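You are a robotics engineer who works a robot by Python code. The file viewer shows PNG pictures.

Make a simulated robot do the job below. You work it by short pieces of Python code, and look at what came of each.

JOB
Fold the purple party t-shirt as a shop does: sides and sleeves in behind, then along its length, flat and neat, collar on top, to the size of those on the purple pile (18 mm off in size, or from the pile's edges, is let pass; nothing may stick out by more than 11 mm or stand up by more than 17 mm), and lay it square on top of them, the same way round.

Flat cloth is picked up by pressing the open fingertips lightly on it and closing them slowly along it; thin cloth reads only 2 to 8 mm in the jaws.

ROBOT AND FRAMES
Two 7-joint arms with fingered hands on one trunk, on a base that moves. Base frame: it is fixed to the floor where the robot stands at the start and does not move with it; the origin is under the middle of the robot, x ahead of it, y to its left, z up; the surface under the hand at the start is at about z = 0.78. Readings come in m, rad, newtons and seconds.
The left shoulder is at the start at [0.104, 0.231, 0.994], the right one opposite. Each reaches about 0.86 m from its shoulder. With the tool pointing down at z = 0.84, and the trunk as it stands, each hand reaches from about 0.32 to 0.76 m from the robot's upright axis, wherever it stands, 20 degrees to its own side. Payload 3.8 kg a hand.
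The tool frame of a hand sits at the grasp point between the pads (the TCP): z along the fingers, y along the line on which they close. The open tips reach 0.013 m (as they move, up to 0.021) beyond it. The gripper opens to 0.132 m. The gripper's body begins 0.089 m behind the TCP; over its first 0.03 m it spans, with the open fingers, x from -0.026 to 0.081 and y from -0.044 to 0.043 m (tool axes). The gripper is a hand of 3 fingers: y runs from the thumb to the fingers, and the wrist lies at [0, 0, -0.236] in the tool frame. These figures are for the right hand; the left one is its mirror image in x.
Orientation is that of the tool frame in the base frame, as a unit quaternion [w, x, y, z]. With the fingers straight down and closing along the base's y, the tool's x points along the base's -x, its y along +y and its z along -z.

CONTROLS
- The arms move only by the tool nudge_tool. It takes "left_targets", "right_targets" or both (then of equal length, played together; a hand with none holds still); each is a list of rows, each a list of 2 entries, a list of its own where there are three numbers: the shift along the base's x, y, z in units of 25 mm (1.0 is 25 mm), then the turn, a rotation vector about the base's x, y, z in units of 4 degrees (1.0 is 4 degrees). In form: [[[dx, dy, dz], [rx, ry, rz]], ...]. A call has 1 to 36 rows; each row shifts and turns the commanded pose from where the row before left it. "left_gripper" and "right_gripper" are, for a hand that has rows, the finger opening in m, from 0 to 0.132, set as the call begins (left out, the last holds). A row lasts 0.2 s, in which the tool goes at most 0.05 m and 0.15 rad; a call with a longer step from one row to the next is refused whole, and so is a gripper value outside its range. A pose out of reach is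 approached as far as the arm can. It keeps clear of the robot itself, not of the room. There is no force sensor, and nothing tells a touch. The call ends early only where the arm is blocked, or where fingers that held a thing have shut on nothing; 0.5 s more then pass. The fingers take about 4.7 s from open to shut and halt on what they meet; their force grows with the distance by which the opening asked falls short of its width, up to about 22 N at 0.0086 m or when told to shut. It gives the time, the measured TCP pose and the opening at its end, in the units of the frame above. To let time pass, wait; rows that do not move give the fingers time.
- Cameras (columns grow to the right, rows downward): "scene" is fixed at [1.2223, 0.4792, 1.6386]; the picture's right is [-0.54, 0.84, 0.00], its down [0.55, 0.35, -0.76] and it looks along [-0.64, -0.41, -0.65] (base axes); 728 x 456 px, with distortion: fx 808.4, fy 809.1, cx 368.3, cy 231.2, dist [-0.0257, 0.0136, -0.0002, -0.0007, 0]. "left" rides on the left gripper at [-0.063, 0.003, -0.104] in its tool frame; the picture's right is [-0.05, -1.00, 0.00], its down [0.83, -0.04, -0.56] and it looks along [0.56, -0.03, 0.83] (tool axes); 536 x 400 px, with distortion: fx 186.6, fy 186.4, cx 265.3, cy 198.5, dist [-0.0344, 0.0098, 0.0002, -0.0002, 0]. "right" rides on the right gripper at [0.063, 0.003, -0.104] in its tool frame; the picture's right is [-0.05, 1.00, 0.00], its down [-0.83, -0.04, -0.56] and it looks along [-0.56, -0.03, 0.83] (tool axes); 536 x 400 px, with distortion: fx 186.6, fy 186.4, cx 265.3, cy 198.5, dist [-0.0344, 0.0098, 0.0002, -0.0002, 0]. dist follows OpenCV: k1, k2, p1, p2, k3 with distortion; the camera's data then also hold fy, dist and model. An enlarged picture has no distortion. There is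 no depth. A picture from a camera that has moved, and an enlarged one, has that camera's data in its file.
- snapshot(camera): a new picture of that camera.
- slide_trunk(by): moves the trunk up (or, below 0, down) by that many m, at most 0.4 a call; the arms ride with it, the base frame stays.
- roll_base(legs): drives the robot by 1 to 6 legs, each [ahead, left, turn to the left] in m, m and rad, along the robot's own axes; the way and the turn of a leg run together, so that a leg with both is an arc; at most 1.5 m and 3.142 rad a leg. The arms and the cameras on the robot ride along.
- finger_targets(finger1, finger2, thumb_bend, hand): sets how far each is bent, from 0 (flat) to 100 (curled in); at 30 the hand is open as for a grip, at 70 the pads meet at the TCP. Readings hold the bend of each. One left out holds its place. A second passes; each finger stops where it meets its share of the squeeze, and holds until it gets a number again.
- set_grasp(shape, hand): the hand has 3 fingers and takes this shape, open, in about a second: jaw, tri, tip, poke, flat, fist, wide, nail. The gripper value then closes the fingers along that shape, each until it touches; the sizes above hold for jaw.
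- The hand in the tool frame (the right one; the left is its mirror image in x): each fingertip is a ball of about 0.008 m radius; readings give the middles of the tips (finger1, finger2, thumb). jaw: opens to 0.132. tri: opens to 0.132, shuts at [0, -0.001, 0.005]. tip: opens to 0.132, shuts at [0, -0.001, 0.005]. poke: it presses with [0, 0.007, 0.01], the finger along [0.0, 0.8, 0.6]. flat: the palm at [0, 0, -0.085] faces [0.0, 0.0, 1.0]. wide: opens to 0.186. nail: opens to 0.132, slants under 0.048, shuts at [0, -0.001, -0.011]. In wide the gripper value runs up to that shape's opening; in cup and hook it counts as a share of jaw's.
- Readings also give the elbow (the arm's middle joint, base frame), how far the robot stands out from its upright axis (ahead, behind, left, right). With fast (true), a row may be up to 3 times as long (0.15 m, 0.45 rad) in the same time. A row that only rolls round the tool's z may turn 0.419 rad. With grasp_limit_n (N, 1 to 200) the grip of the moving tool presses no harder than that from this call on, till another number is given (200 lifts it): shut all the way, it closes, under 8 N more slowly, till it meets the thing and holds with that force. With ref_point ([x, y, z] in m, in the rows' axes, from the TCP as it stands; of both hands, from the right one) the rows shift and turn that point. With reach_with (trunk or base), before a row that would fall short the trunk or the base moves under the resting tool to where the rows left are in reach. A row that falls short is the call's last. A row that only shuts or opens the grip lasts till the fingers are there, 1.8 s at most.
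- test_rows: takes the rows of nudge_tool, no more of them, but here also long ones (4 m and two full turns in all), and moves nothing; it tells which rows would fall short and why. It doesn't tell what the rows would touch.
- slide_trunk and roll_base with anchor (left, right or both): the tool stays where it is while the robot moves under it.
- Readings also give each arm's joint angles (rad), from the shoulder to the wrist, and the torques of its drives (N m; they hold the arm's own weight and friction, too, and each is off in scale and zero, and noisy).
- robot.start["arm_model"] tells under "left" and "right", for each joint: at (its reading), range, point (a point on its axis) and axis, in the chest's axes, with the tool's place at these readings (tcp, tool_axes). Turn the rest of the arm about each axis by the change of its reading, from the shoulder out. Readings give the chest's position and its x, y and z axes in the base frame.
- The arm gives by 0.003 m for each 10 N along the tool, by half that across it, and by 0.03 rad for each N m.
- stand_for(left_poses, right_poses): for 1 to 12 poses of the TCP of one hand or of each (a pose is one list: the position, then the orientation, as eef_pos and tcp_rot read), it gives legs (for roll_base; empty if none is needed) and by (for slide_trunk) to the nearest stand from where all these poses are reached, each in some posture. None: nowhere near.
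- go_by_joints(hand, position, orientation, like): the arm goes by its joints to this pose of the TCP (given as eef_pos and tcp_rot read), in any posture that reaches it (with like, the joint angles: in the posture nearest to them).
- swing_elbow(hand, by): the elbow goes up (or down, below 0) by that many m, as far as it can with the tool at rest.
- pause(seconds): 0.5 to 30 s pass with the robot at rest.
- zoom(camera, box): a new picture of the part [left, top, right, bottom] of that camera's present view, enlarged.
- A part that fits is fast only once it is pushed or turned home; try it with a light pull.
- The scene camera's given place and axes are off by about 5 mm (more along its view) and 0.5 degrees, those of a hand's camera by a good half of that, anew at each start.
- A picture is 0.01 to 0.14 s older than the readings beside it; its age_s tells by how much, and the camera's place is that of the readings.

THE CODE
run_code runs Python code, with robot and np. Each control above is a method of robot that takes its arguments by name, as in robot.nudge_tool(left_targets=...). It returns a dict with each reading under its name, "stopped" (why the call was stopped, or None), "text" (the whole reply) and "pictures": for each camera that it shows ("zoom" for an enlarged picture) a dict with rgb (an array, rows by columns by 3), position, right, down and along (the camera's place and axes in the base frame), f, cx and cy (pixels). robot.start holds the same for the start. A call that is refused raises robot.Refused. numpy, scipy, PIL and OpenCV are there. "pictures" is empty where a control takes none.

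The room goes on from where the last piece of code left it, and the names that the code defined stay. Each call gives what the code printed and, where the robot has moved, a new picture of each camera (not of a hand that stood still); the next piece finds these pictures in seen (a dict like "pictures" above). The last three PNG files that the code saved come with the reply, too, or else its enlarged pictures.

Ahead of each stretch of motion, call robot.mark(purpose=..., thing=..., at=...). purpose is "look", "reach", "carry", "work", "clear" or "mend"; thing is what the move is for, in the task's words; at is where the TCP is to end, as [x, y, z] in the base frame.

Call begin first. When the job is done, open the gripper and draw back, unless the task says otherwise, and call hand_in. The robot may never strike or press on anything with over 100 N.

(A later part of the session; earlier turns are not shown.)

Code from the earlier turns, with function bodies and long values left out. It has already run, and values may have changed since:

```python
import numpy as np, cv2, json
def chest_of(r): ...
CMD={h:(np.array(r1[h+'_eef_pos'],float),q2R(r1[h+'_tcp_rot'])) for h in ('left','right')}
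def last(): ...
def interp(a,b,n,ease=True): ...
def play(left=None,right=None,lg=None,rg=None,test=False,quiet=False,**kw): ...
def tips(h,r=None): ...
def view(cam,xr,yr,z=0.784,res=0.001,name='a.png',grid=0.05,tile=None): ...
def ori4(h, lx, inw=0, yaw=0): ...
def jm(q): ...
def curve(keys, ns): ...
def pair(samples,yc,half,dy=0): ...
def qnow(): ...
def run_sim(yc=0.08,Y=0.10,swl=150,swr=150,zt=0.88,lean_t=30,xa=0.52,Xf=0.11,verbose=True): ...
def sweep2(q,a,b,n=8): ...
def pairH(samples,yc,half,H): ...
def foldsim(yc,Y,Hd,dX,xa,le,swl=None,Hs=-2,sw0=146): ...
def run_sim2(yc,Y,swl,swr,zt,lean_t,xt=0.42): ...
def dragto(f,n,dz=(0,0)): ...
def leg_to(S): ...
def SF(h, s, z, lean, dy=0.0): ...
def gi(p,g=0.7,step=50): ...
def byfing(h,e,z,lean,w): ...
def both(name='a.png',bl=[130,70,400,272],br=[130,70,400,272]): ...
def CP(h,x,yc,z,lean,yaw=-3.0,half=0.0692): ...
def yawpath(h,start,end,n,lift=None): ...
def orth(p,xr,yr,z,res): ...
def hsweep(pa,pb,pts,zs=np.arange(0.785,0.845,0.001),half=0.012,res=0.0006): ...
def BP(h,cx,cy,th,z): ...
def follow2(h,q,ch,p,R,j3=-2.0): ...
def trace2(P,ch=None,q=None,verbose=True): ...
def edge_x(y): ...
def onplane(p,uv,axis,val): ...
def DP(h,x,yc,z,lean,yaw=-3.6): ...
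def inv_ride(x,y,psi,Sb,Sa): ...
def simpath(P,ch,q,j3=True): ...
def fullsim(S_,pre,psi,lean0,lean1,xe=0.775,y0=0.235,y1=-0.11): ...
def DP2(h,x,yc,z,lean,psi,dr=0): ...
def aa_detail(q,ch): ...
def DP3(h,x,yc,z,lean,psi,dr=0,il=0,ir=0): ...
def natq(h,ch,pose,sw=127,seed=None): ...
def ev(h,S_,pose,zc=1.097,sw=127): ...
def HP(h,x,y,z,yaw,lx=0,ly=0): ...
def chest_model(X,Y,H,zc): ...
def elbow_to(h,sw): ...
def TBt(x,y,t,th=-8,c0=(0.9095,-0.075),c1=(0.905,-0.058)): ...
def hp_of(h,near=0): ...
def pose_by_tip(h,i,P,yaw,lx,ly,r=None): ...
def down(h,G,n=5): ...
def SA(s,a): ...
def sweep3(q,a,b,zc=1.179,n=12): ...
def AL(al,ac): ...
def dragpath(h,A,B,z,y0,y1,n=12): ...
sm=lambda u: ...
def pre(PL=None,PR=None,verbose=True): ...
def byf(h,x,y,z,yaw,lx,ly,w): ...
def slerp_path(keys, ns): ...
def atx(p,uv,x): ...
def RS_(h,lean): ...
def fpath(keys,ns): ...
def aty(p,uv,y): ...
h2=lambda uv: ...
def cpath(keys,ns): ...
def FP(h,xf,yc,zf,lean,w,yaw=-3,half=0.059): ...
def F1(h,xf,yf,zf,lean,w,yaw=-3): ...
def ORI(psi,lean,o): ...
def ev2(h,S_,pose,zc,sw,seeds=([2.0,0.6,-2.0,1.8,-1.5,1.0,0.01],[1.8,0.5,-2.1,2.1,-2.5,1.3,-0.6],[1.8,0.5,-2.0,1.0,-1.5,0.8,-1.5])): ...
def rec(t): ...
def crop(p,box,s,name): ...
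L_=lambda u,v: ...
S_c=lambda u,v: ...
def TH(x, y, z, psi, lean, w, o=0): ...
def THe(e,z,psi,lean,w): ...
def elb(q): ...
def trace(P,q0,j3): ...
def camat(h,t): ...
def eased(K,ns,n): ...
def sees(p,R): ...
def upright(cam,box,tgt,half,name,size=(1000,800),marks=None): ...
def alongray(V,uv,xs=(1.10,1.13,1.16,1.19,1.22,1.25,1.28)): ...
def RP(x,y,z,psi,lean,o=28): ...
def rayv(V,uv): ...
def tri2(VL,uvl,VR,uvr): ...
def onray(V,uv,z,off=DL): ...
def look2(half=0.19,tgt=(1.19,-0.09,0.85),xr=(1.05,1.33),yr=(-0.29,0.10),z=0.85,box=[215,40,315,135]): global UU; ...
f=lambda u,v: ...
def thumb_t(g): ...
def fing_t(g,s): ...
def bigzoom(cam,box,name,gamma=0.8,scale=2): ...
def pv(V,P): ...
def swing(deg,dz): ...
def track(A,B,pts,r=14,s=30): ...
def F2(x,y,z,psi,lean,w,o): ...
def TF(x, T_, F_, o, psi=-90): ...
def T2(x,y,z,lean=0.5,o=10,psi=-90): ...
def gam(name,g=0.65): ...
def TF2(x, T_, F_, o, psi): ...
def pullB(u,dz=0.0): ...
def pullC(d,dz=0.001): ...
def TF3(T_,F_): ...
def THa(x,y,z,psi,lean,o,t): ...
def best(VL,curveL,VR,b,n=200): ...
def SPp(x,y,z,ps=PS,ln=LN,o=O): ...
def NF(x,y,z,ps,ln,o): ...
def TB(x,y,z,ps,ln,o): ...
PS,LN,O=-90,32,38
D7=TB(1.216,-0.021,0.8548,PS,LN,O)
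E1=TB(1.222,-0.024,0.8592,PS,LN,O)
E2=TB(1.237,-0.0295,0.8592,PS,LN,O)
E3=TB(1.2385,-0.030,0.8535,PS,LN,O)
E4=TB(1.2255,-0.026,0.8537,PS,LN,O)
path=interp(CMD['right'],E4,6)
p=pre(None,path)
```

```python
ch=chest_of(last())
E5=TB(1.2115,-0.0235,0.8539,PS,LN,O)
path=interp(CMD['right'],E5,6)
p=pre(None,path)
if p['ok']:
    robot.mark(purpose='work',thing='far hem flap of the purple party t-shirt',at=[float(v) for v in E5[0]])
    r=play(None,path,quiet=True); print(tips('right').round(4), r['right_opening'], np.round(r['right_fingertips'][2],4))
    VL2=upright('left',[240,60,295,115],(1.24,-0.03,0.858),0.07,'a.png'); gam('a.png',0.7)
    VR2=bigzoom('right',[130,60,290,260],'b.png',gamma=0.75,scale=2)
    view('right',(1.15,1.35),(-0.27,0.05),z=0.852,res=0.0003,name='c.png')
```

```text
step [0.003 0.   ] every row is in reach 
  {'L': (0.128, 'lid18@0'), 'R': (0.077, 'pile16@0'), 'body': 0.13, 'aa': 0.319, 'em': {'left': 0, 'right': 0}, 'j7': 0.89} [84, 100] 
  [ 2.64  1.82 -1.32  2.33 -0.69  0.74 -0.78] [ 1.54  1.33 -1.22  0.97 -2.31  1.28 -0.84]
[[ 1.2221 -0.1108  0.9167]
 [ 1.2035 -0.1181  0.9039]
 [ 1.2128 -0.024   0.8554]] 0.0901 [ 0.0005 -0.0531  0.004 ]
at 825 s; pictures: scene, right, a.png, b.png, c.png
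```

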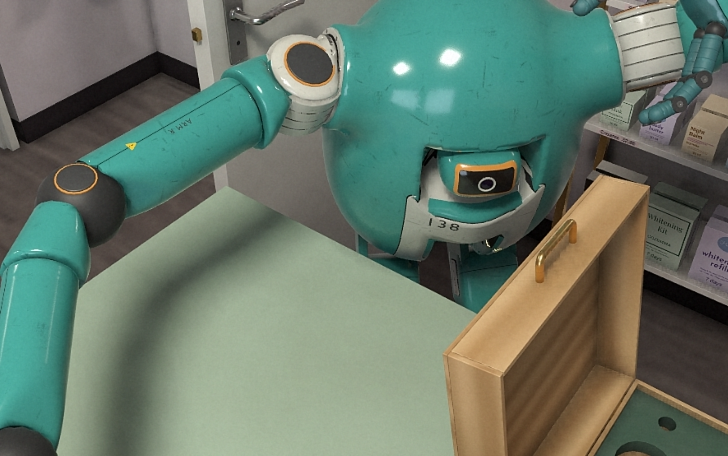

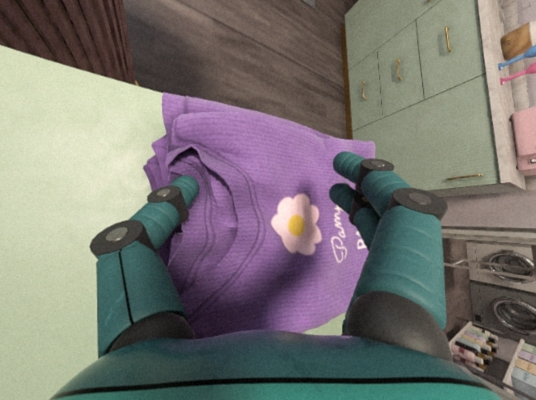

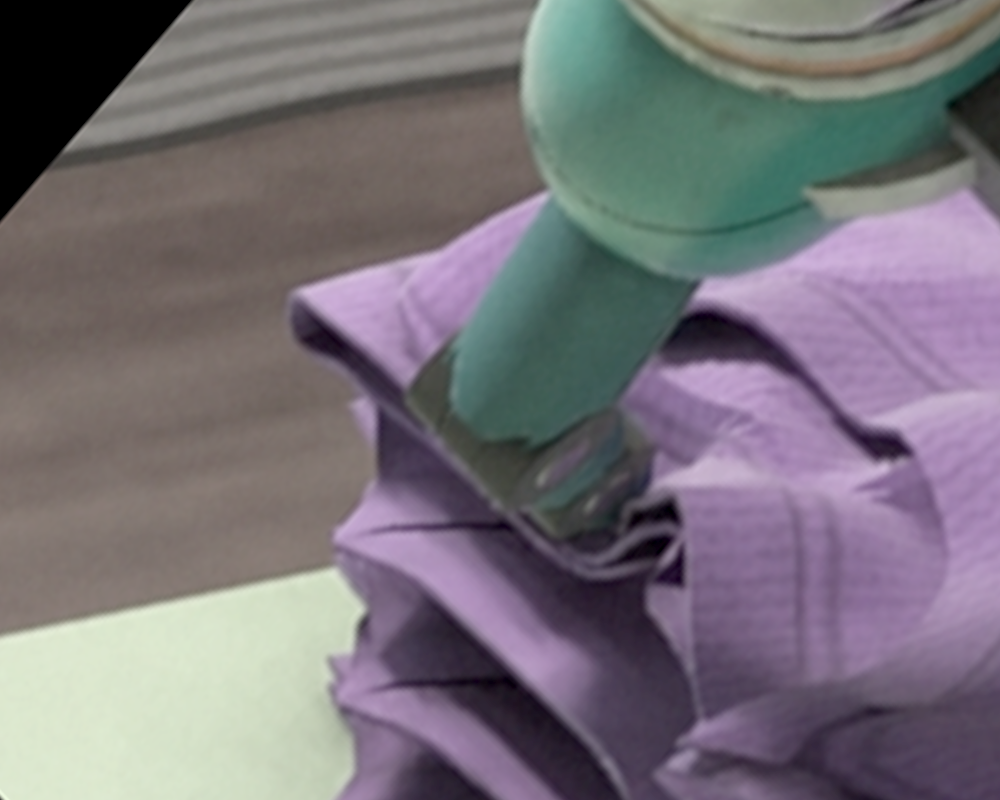

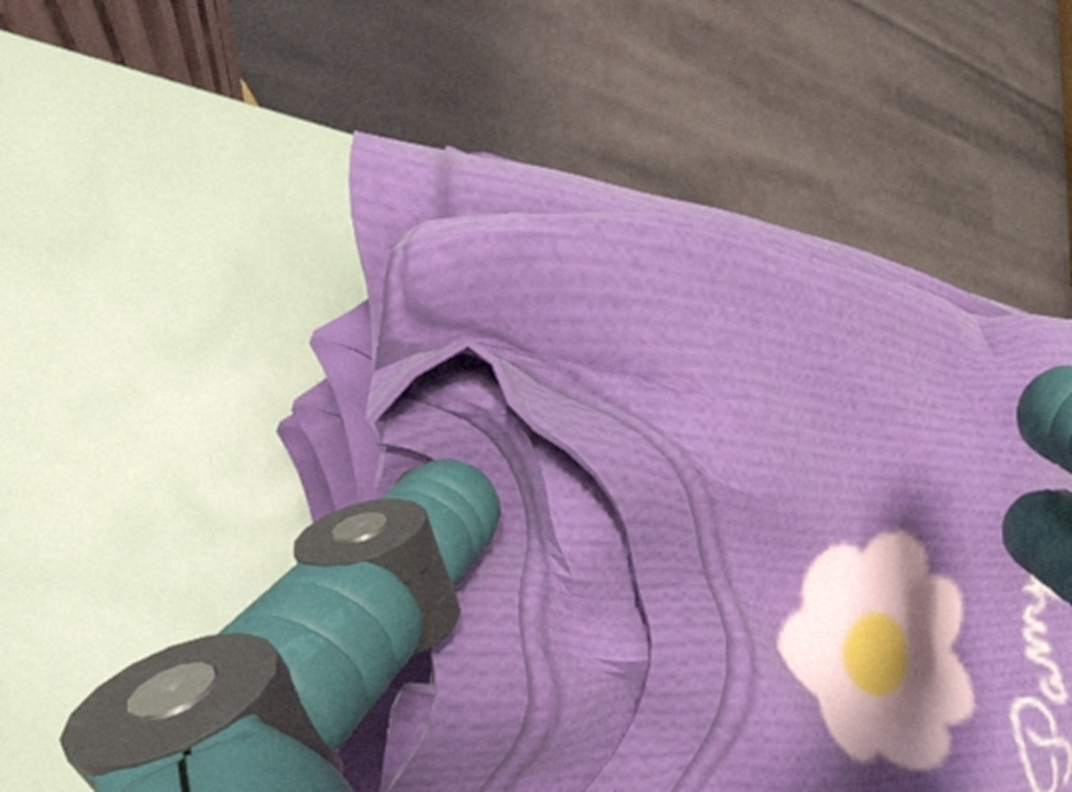

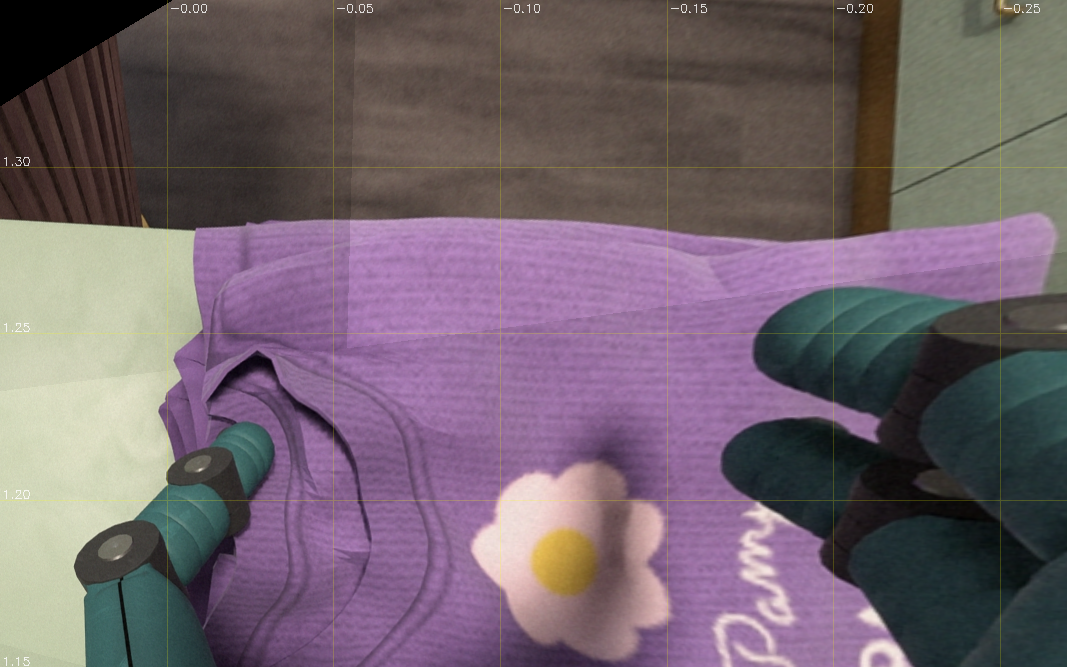

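```python
ch=chest_of(last())
E6=TB(1.2115,-0.021,0.866,PS,LN,O); E7=TB(1.211,-0.012,0.89,PS,LN-4,O); E8=TB(1.195,-0.02,0.93,PS,15,O)
path=eased([CMD['right'],E6,E7,E8],[3,3,4],10)
p=pre(None,path)
if p['ok']:
    robot.mark(purpose='clear',thing='far hem flap of the purple party t-shirt',at=[float(v) for v in E8[0]])
    r=play(None,path,quiet=True); print(tips('right').round(4))
    VL=upright('left',[215,40,315,135],(1.19,-0.09,0.85),0.15,'a.png'); gam('a.png',0.75)
    VR=bigzoom('right',[150,90,380,310],'b.png',gamma=0.75,scale=2)
    view('right',(1.05,1.33),(-0.29,0.10),z=0.856,res=0.0004,name='c.png')
```

```text
step [0.012 0.079] every row is in reach 
  {'L': (0.128, 'lid18@0'), 'R': (0.077, 'pile16@0'), 'body': 0.13, 'aa': 0.319, 'em': {'left': 0, 'right': 0}, 'j7': 0.86} [84, 96] 
  [ 2.64  1.82 -1.32  2.33 -0.69  0.74 -0.78] [ 1.52  1.55 -1.08  1.18 -2.09  1.23 -0.81]
[[ 1.2058 -0.1213  0.9643]
 [ 1.1872 -0.1246  0.95  ]
 [ 1.1956 -0.0184  0.9293]]
at 829 s; pictures: scene, right, a.png, b.png, c.png
```

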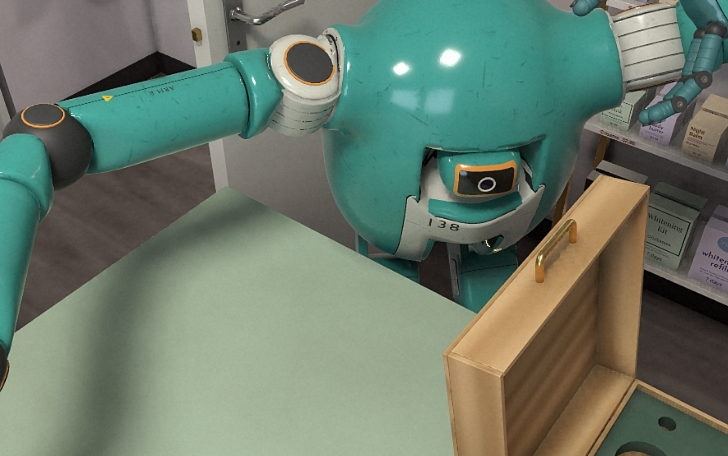

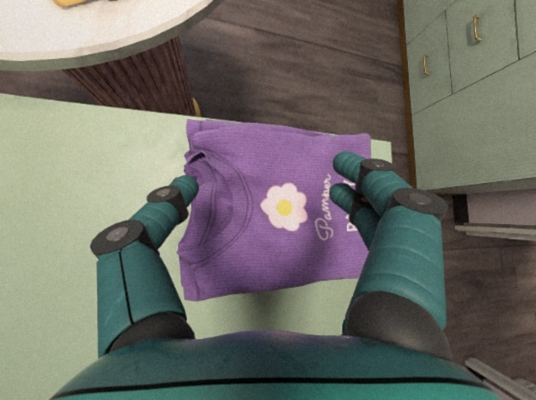

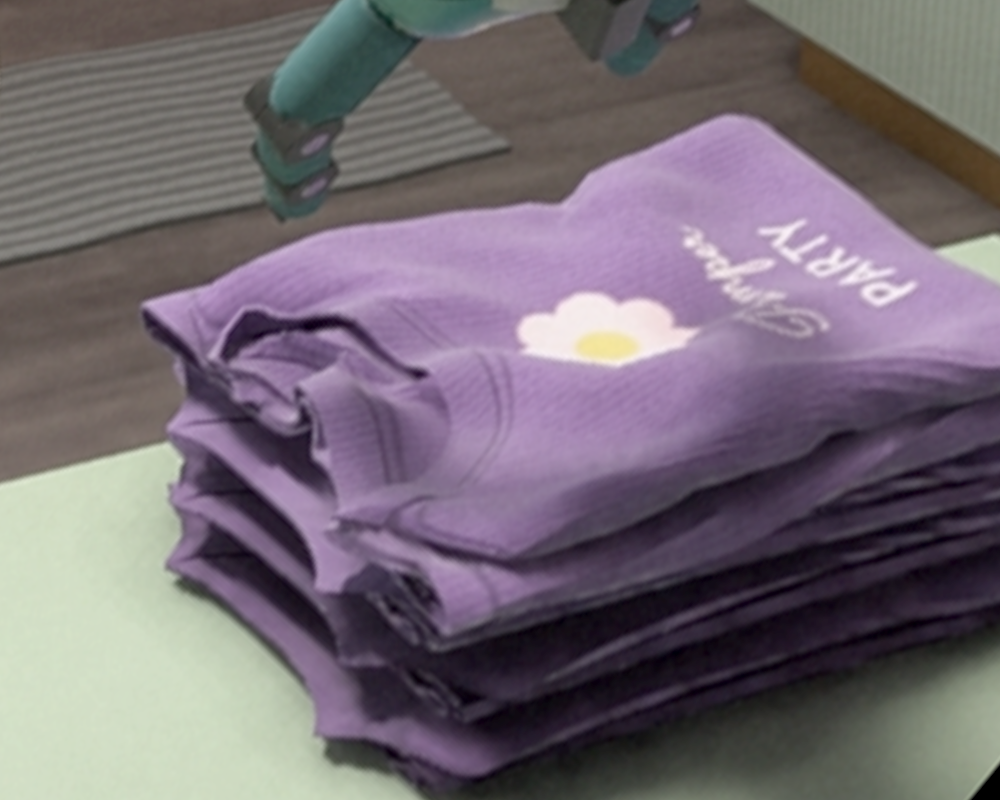

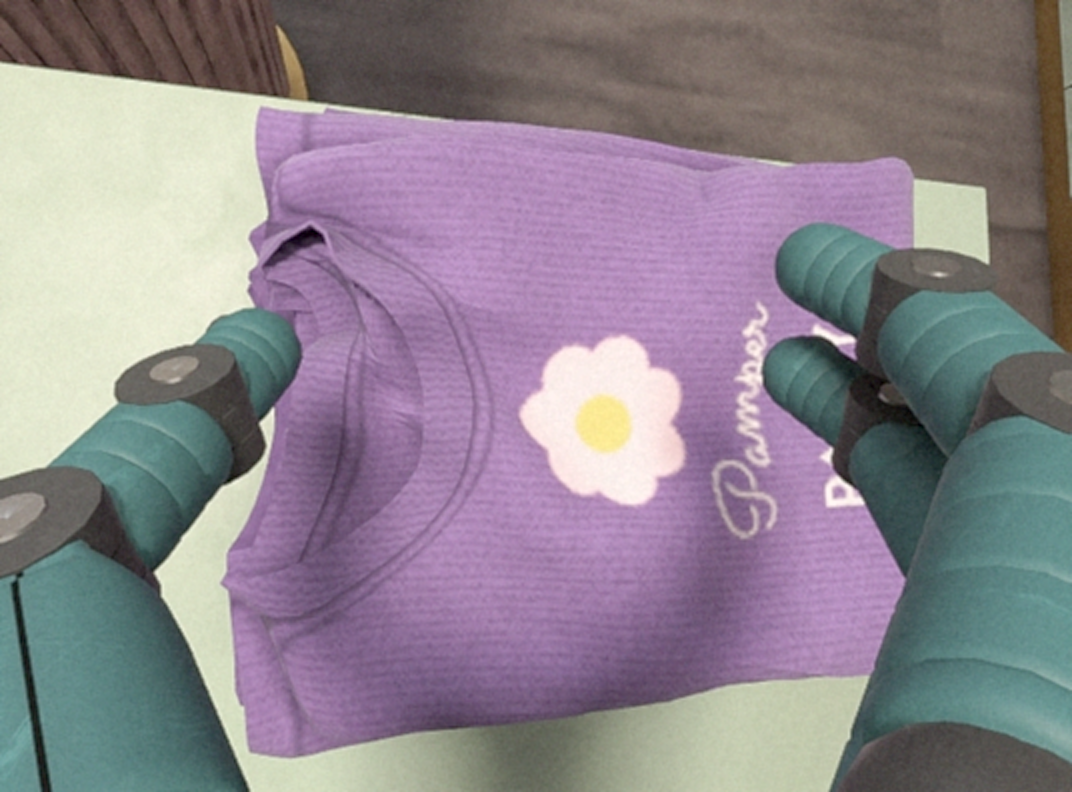

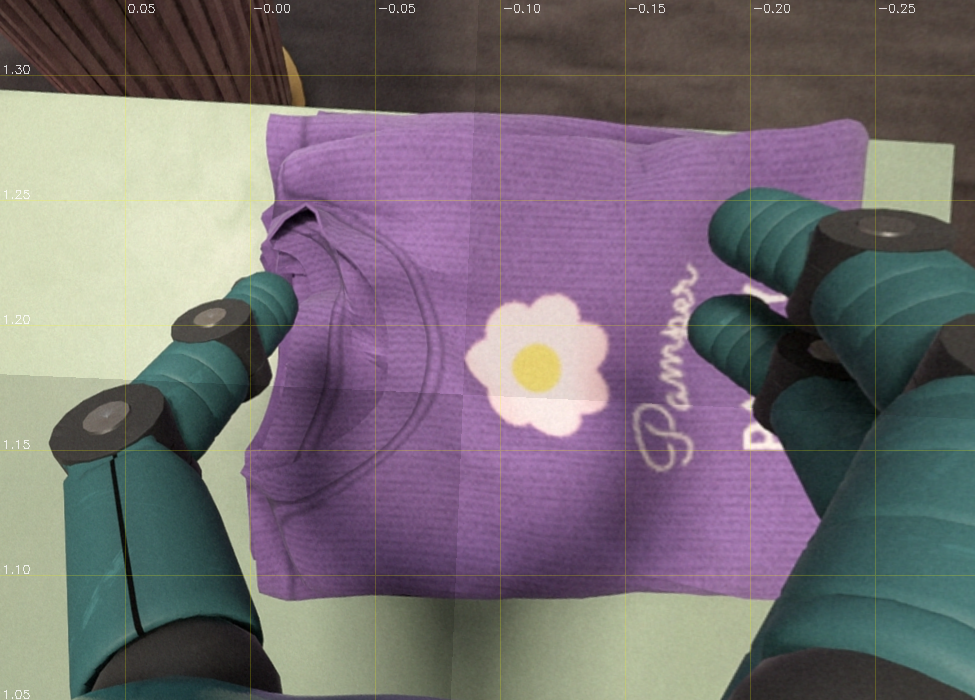

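```python
for n,a,b in [('band peak',(245,307),(312,227)),('tip',(210,360),(258,262)),('hem corner',(143,305),(261,108)),('shoulder',(192,293),(290,157)),('near tip',(330,525),(222,583)),('near shoulder',(505,557),(312,738)),('near hem',(447,632),(250,752)),('front seam',(500,400),(488,440)),('far fold top',(733,113),(885,165))]:
    print(n,tri2(VL,a,VR,b))
VL2=upright('left',[240,60,295,115],(1.215,-0.03,0.858),0.07,'a.png'); gam('a.png',0.7)
VR2=bigzoom('right',[160,125,270,225],'b.png',gamma=0.75,scale=2)
```

```text
band peak (array([ 1.244, -0.022,  0.869]), 0.0028)
tip (array([ 1.236, -0.005,  0.859]), 0.0028)
hem corner (array([ 1.286, -0.007,  0.856]), 0.0021)
shoulder (array([ 1.267, -0.015,  0.866]), 0.003)
near tip (array([1.142, 0.007, 0.853]), 0.0032)
near shoulder (array([ 1.096, -0.02 ,  0.859]), 0.0014)
near hem (array([1.09 , 0.001, 0.845]), 0.003)
front seam (array([ 1.18 , -0.073,  0.853]), 0.003)
far fold top (array([ 1.268, -0.216,  0.879]), 0.0016)
at 829 s; pictures: a.png, b.png
```

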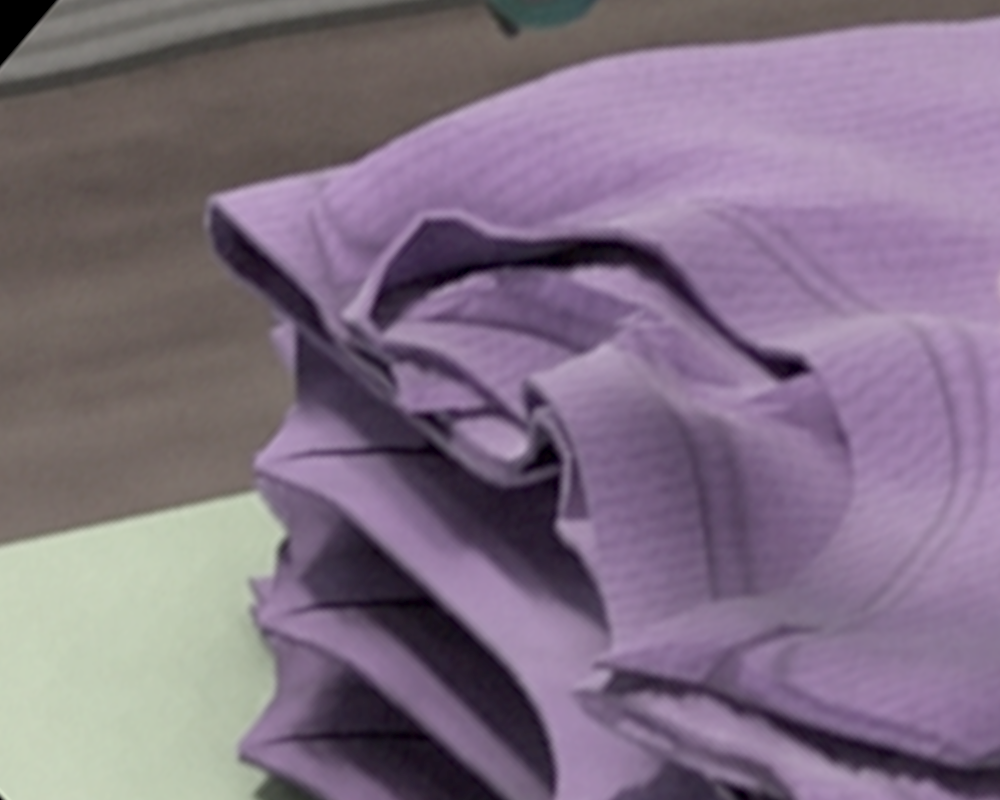

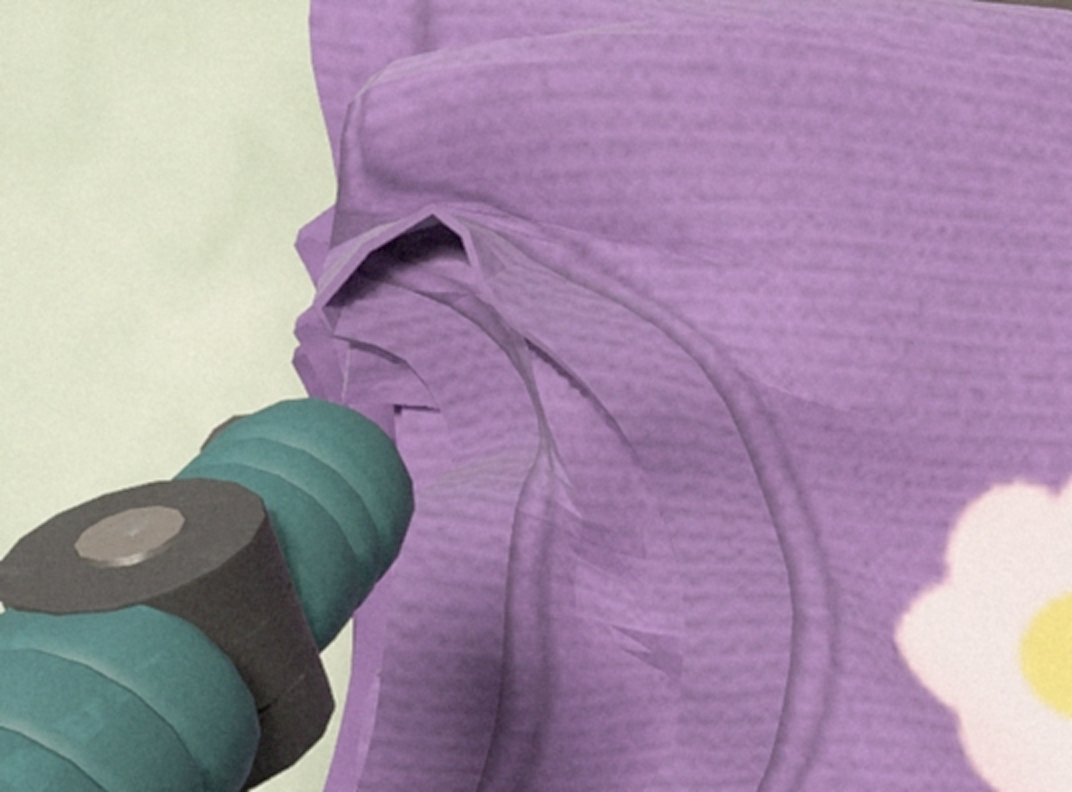

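```python
ch=chest_of(last())
FT=np.array(last()['right_fingertips'])
PS,LN,O=-90,24,43
G0=TB(1.254,-0.036,0.888,PS,LN,O); G1=TB(1.2555,-0.036,0.8615,PS,LN,O); G2=TB(1.2645,-0.027,0.8615,PS,LN,O)
path=eased([CMD['right'],G0,G1],[5,3.5],10)
p=pre(None,path+interp(G1,G2,5))
if p['ok']:
    robot.mark(purpose='reach',thing='far shoulder of the purple party t-shirt',at=[float(v) for v in G1[0]])
    r=play(None,path,quiet=True); print(tips('right').round(4))
    robot.mark(purpose='work',thing='far shoulder of the purple party t-shirt',at=[float(v) for v in G2[0]])
    r=play(None,interp(G1,G2,5),quiet=True); print(tips('right').round(4))
    VL2=upright('left',[240,60,295,115],(1.215,-0.03,0.858),0.07,'a.png'); gam('a.png',0.7)
    view('right',(1.15,1.35),(-0.27,0.05),z=0.856,res=0.0003,name='c.png')
```

```text
step [0.018 0.047] every row is in reach 
  {'L': (0.128, 'lid18@0'), 'R': (0.078, 'pile16@10'), 'body': 0.13, 'aa': 0.319, 'em': {'left': 0, 'right': 0}, 'j7': 0.96} [84, 99] 
  [ 2.64  1.82 -1.32  2.33 -0.69  0.74 -0.78] [ 1.56  1.26 -1.21  0.68 -2.22  1.   -0.96]
[[ 1.2649 -0.1308  0.9127]
 [ 1.2477 -0.1369  0.8976]
 [ 1.2553 -0.0359  0.8624]]
[[ 1.2739 -0.1224  0.9125]
 [ 1.2566 -0.1285  0.8974]
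 [ 1.2643 -0.0276  0.862 ]]
at 832 s; pictures: scene, right, a.png, c.png
```

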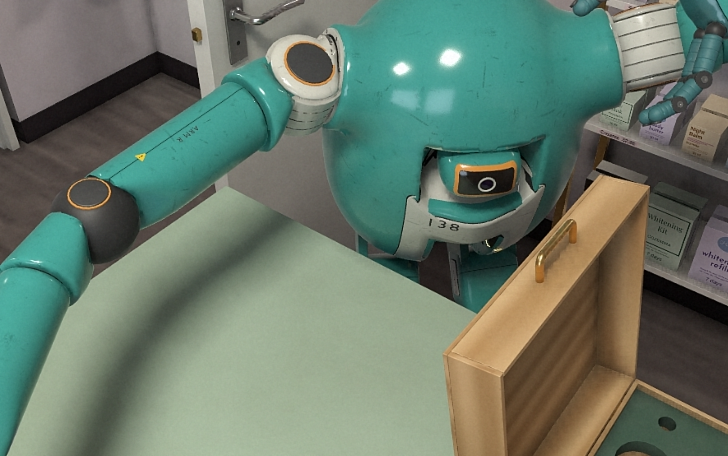

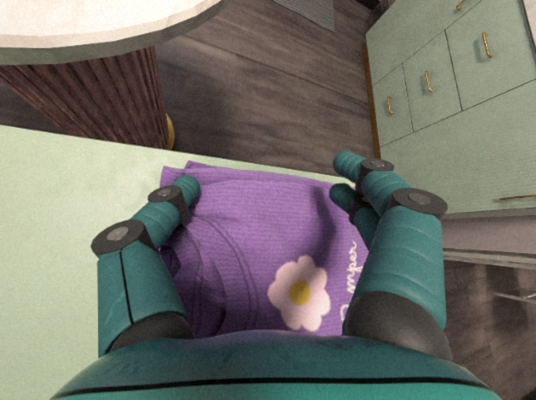

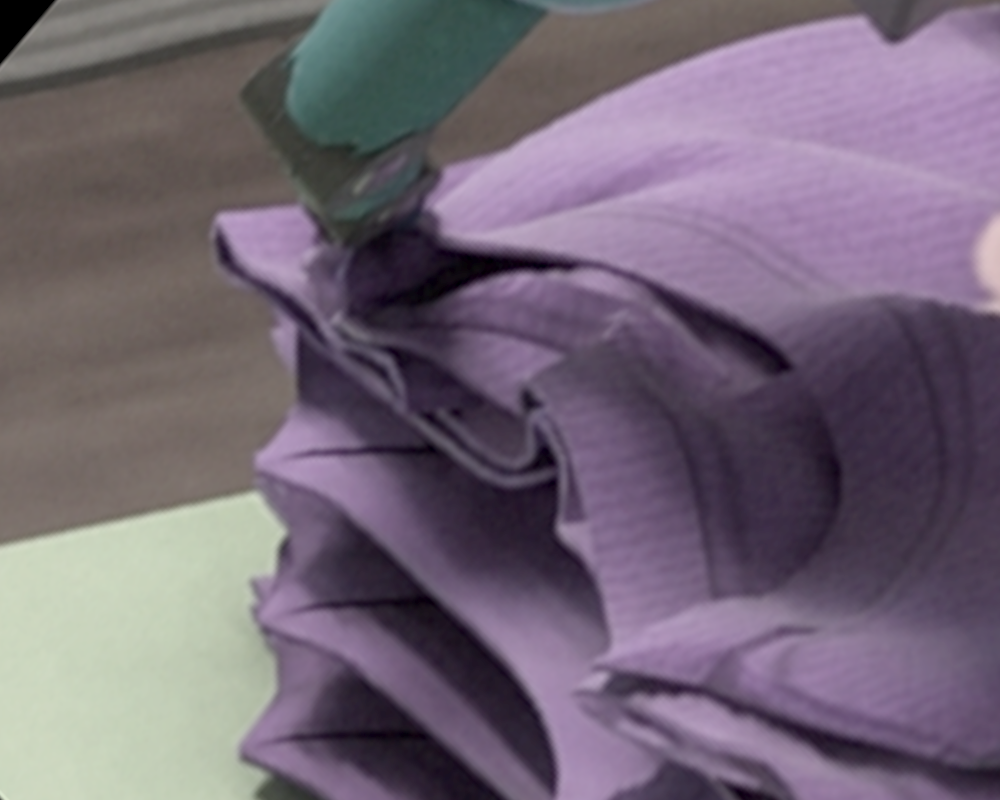

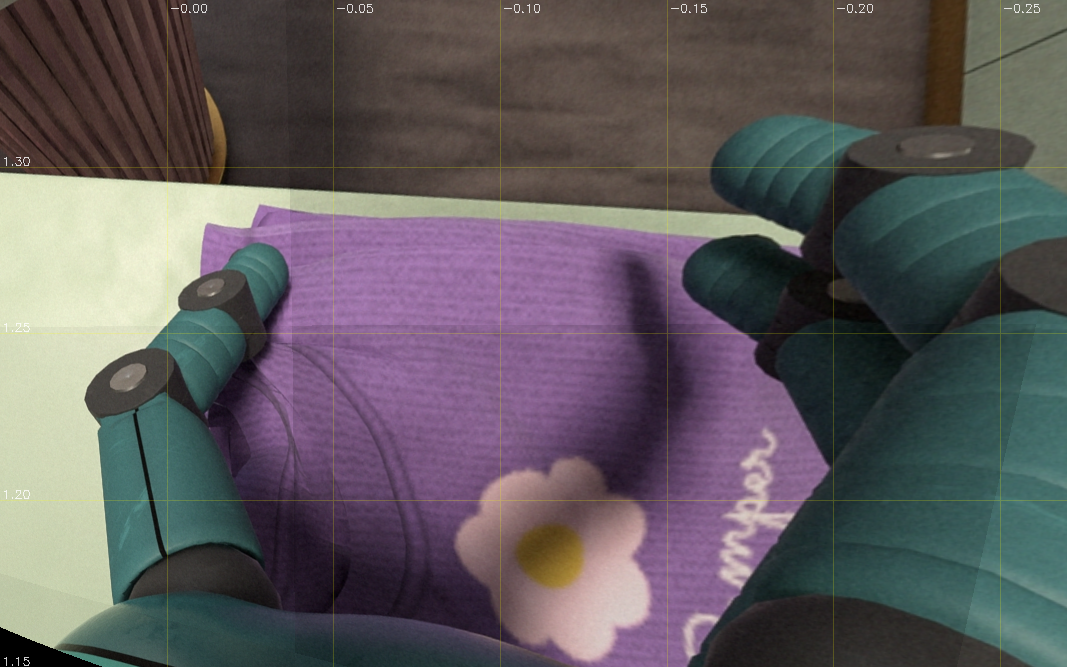

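```python
ch=chest_of(last())
G3=TB(1.262,-0.026,0.888,PS,LN,O); G4=TB(1.215,0.02,0.915,PS+6,22,36)
path=eased([CMD['right'],G3,G4],[4,6],10)
p=pre(None,path)
if p['ok']:
    robot.mark(purpose='clear',thing='far shoulder of the purple party t-shirt',at=[float(v) for v in G4[0]])
    r=play(None,path,quiet=True); print(tips('right').round(4))
    VL2=upright('left',[240,60,295,115],(1.215,-0.03,0.858),0.07,'a.png'); gam('a.png',0.7)
    VR2=bigzoom('right',[185,115,325,245],'b.png',gamma=0.75,scale=2)
    view('right',(1.05,1.33),(-0.29,0.10),z=0.856,res=0.0004,name='c.png')
```

```text
step [0.017 0.034] every row is in reach 
  {'L': (0.128, 'lid18@0'), 'R': (0.08, 'pile16@0'), 'body': 0.129, 'aa': 0.318, 'em': {'left': 0, 'right': 0}, 'j7': 1.02} [84, 94] 
  [ 2.64  1.82 -1.32  2.33 -0.69  0.74 -0.78] [ 1.65  1.36 -1.17  0.93 -2.15  1.24 -0.99]
[[ 1.2356 -0.0752  0.9611]
 [ 1.2171 -0.0818  0.9479]
 [ 1.2154  0.0202  0.9146]]
at 835 s; pictures: scene, right, a.png, b.png, c.png
```

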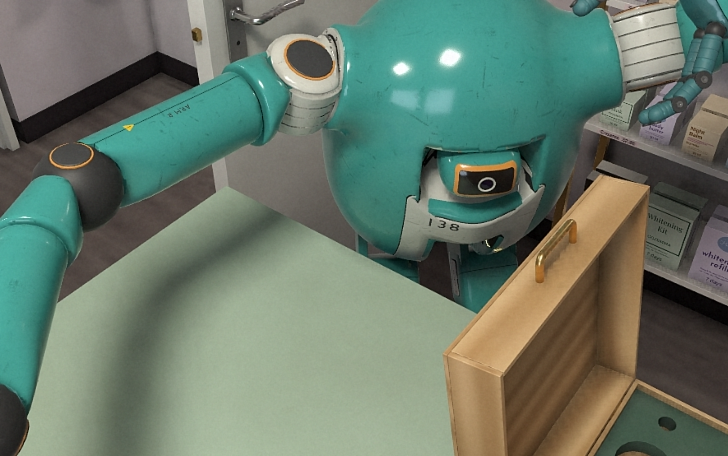

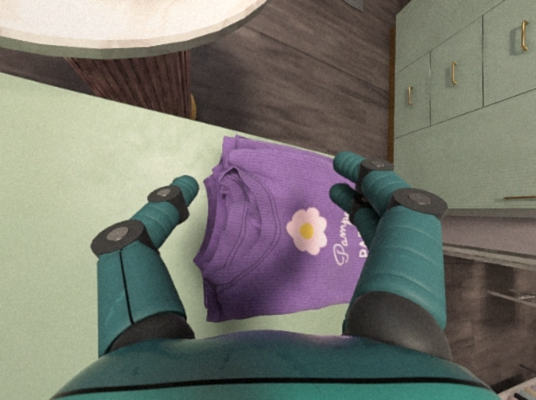

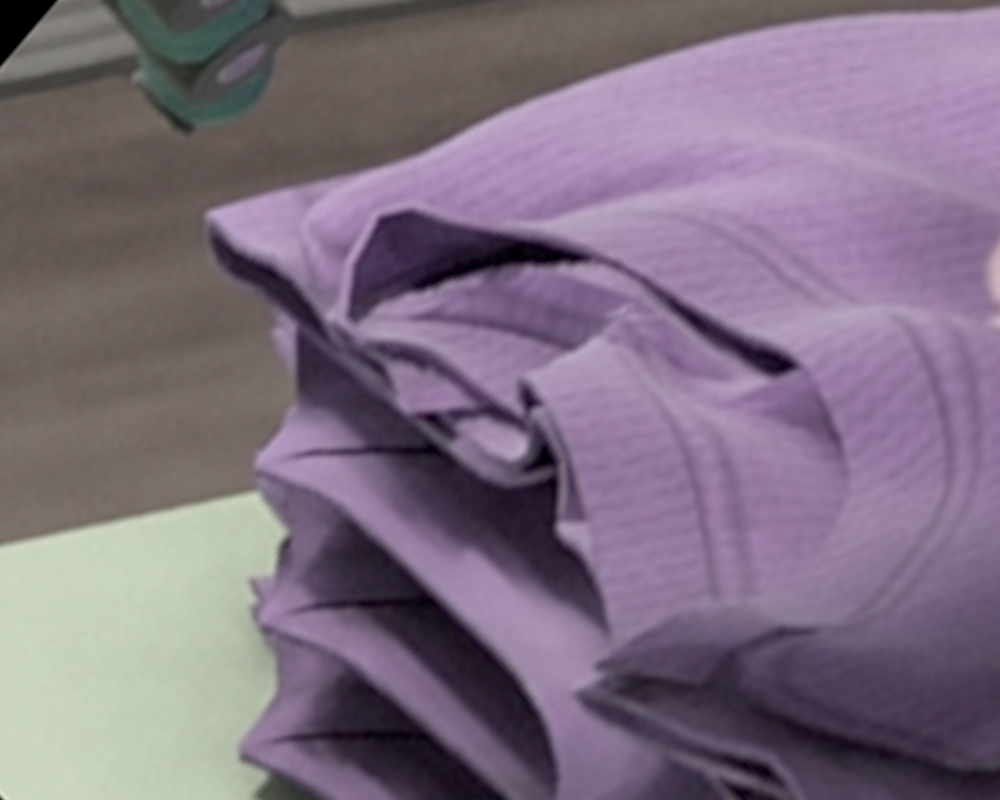

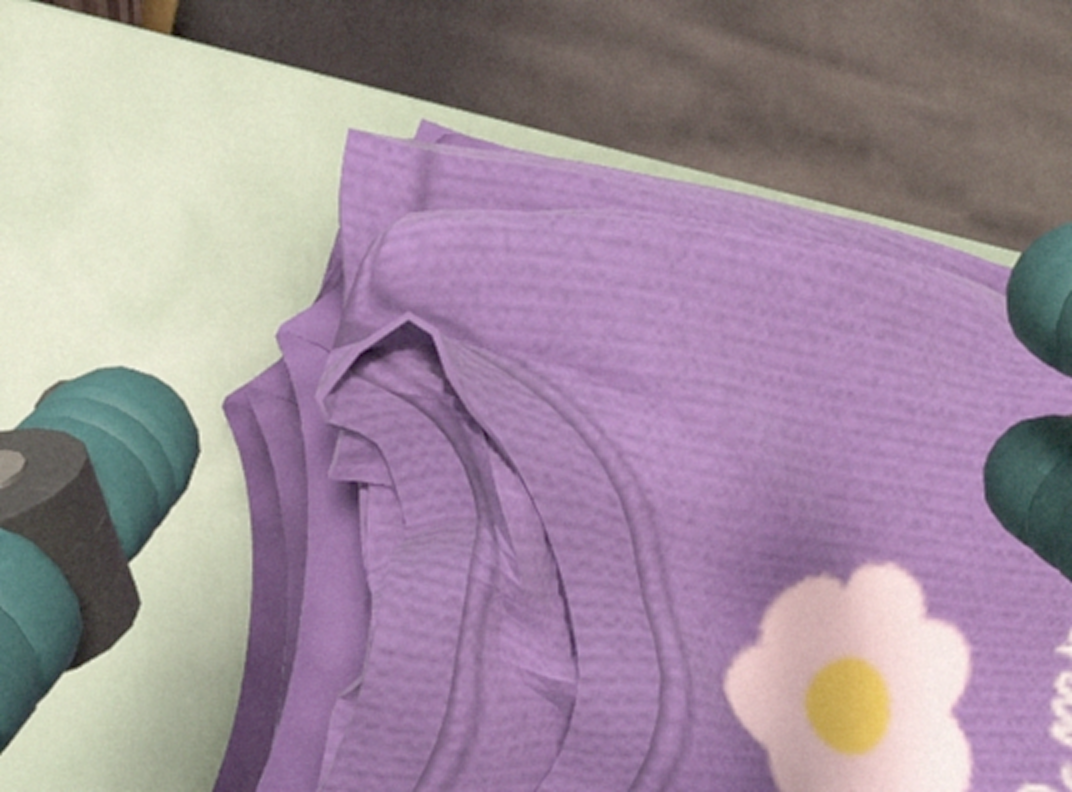

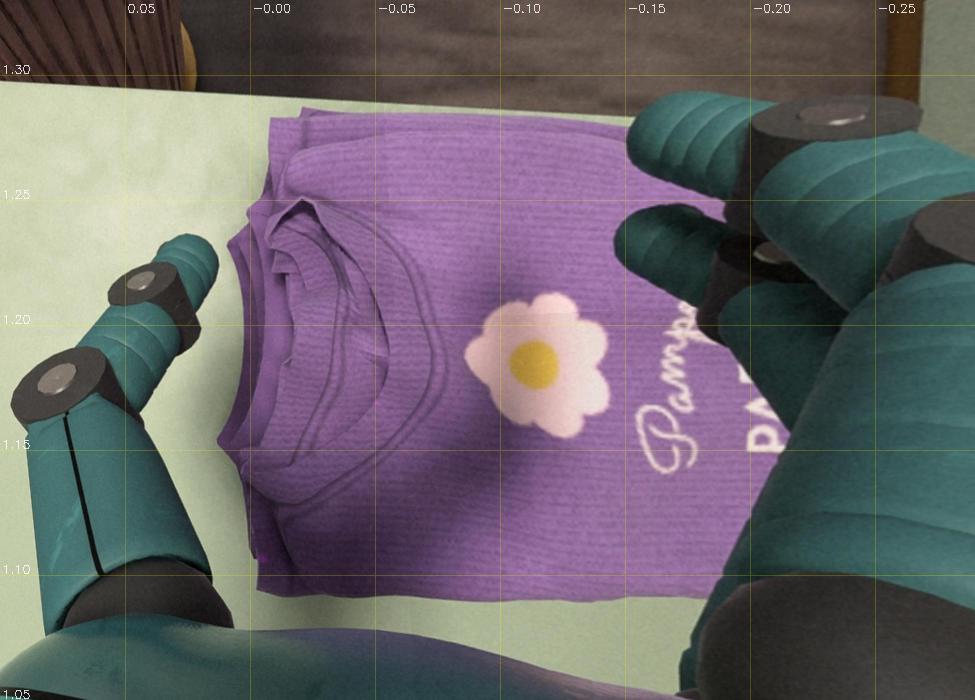

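```python
print('peak',tri2(VL2,(400,211),VR2,(409,317)),'tip',tri2(VL2,(330,322),VR2,(320,400)),'ruck',tri2(VL2,(525,385),VR2,(368,570)))
ch=chest_of(last())
PS,LN,O=-33,22,27
t36=(0,-0.0265,0.0045)
J0=THa(1.218,-0.008,0.892,PS,LN,O,t36); J1=THa(1.2215,-0.0125,0.8655,PS,LN,O,t36)
Jc=THa(1.235,-0.0185,0.8655,PS,LN+2,O,(0,-0.006,0.0006))
print([(J1[0]+J1[1].apply(v)).round(3) for v in ((0.012,0.026,0.0045),(-0.012,0.026,0.0055))],[(Jc[0]+Jc[1].apply(v)).round(3) for v in ((0.012,0.007,0.003),(-0.012,0.007,0.003))])
path=eased([CMD['right'],J0,J1],[8,3.5],15)
p=pre(None,path+interp(J1,Jc,4))
if p['ok']:
    robot.mark(purpose='mend',thing='far collar tip of the purple party t-shirt',at=[float(v) for v in J1[0]])
    r=play(None,path,rg=0.036,quiet=True); print(tips('right').round(4), r['right_opening'])
    VL2=upright('left',[240,60,295,115],(1.215,-0.03,0.858),0.07,'a.png'); gam('a.png',0.7)
    VR2=bigzoom('right',[190,110,340,260],'b.png',gamma=0.75,scale=2)
```

```text
peak (array([ 1.248, -0.018,  0.87 ]), 0.0009) tip (array([ 1.235, -0.003,  0.862]), 0.0035) ruck (array([ 1.206, -0.015,  0.862]), 0.0006)
[array([ 1.266, -0.029,  0.89 ]), array([ 1.259, -0.049,  0.879])] [array([ 1.25 , -0.014,  0.874]), array([ 1.242, -0.035,  0.864])]
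step [0.007 0.127] every row is in reach 
  {'L': (0.128, 'lid18@0'), 'R': (0.075, 'pile16@18'), 'body': 0.129, 'aa': 0.318, 'em': {'left': 0, 'right': 0}, 'j7': 2.33} [84, 93] 
  [ 2.64  1.82 -1.32  2.33 -0.69  0.74 -0.78] [ 1.46  1.33 -1.03  0.65 -1.59  0.89 -2.26]
[[ 1.2665 -0.0276  0.8887]
 [ 1.2588 -0.0476  0.8795]
 [ 1.2208 -0.0108  0.8659]] 0.0372
at 838 s; pictures: scene, right, a.png, b.png
```

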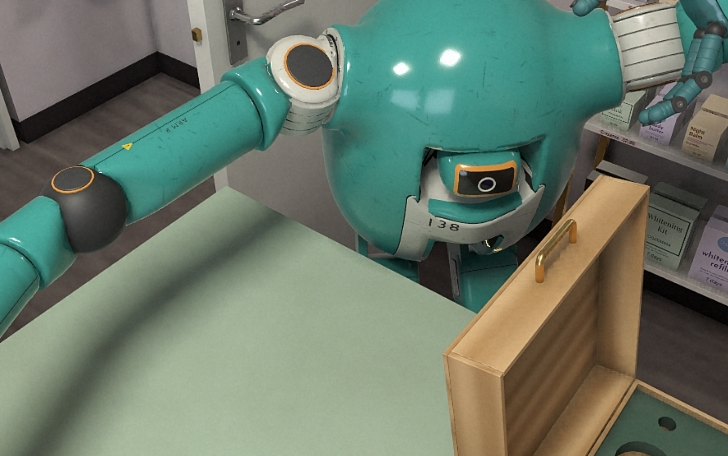

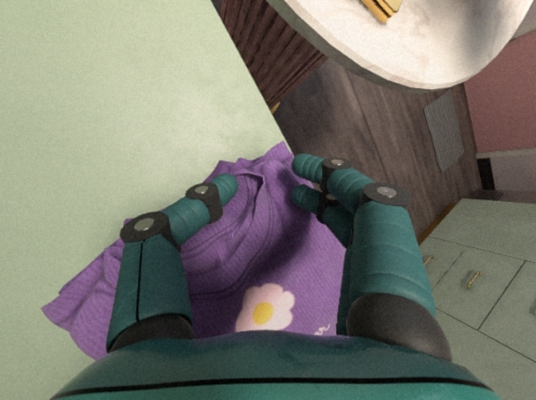

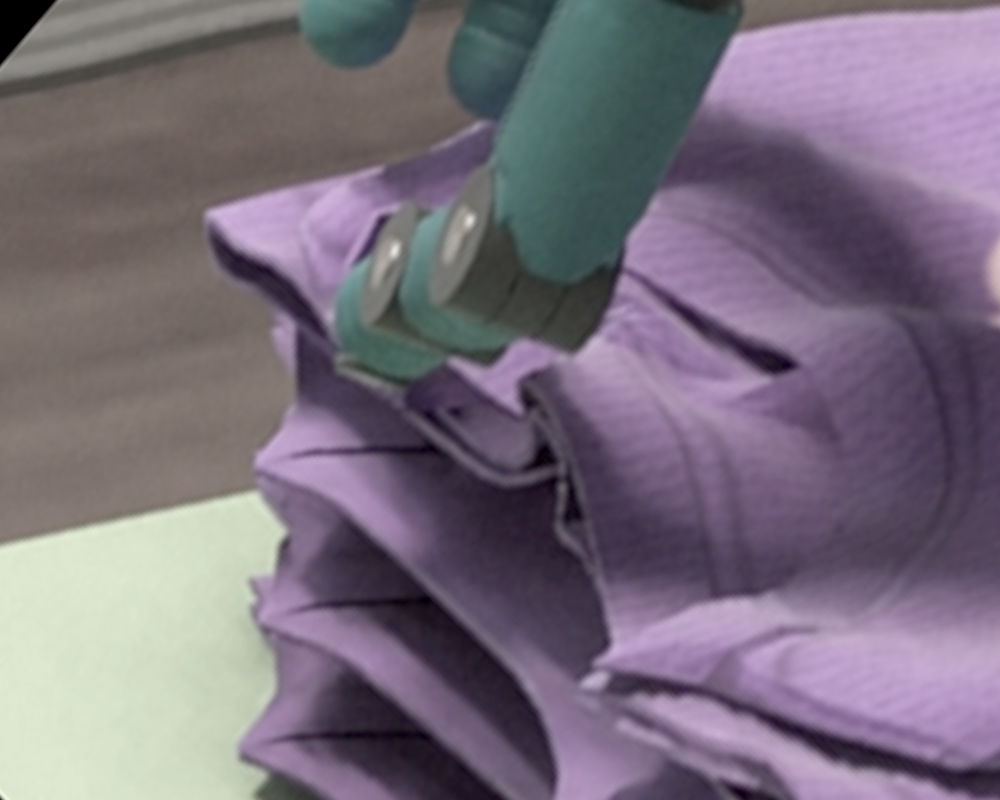

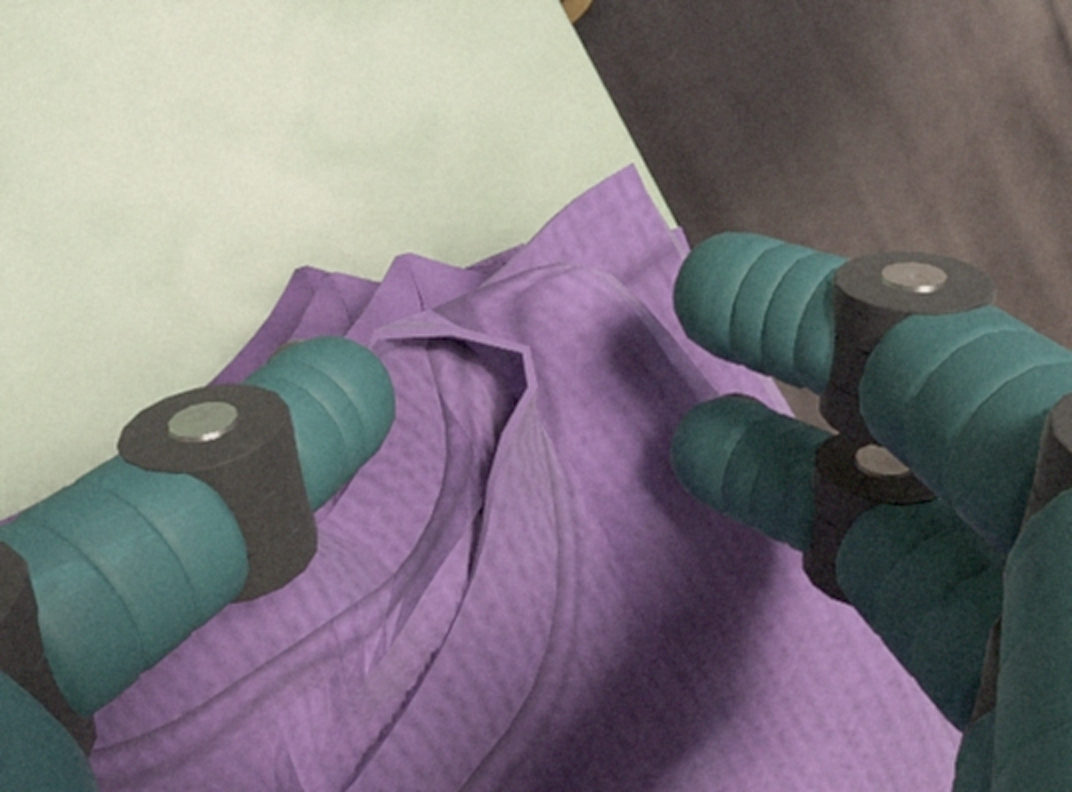

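```python
ch=chest_of(last())
Jc=THa(1.2385,-0.019,0.8665,PS,LN+3,O,(0,-0.006,0.0006))
path=interp(CMD['right'],Jc,6)+[Jc]*2
p=pre(None,path)
if p['ok']:
    robot.mark(purpose='mend',thing='far collar tip of the purple party t-shirt',at=[float(v) for v in Jc[0]])
    r=play(None,path,rg=0.0,quiet=True); print(tips('right').round(4), r['right_opening'])
    VL2=upright('left',[240,60,295,115],(1.215,-0.03,0.858),0.07,'a.png'); gam('a.png',0.7)
    VR2=bigzoom('right',[190,110,340,260],'b.png',gamma=0.75,scale=2)
```

```text
step [0.002 0.011] every row is in reach 
  {'L': (0.128, 'lid18@0'), 'R': (0.075, 'pile16@5'), 'body': 0.129, 'aa': 0.32, 'em': {'left': 0, 'right': 0}, 'j7': 2.32} [84, 92] 
  [ 2.64  1.82 -1.32  2.33 -0.69  0.74 -0.78] [ 1.46  1.32 -1.01  0.64 -1.61  0.88 -2.26]
[[ 1.2515 -0.0107  0.8695]
 [ 1.2467 -0.0327  0.86  ]
 [ 1.2401 -0.0163  0.8602]] 0.0
at 840 s; pictures: scene, right, a.png, b.png
```

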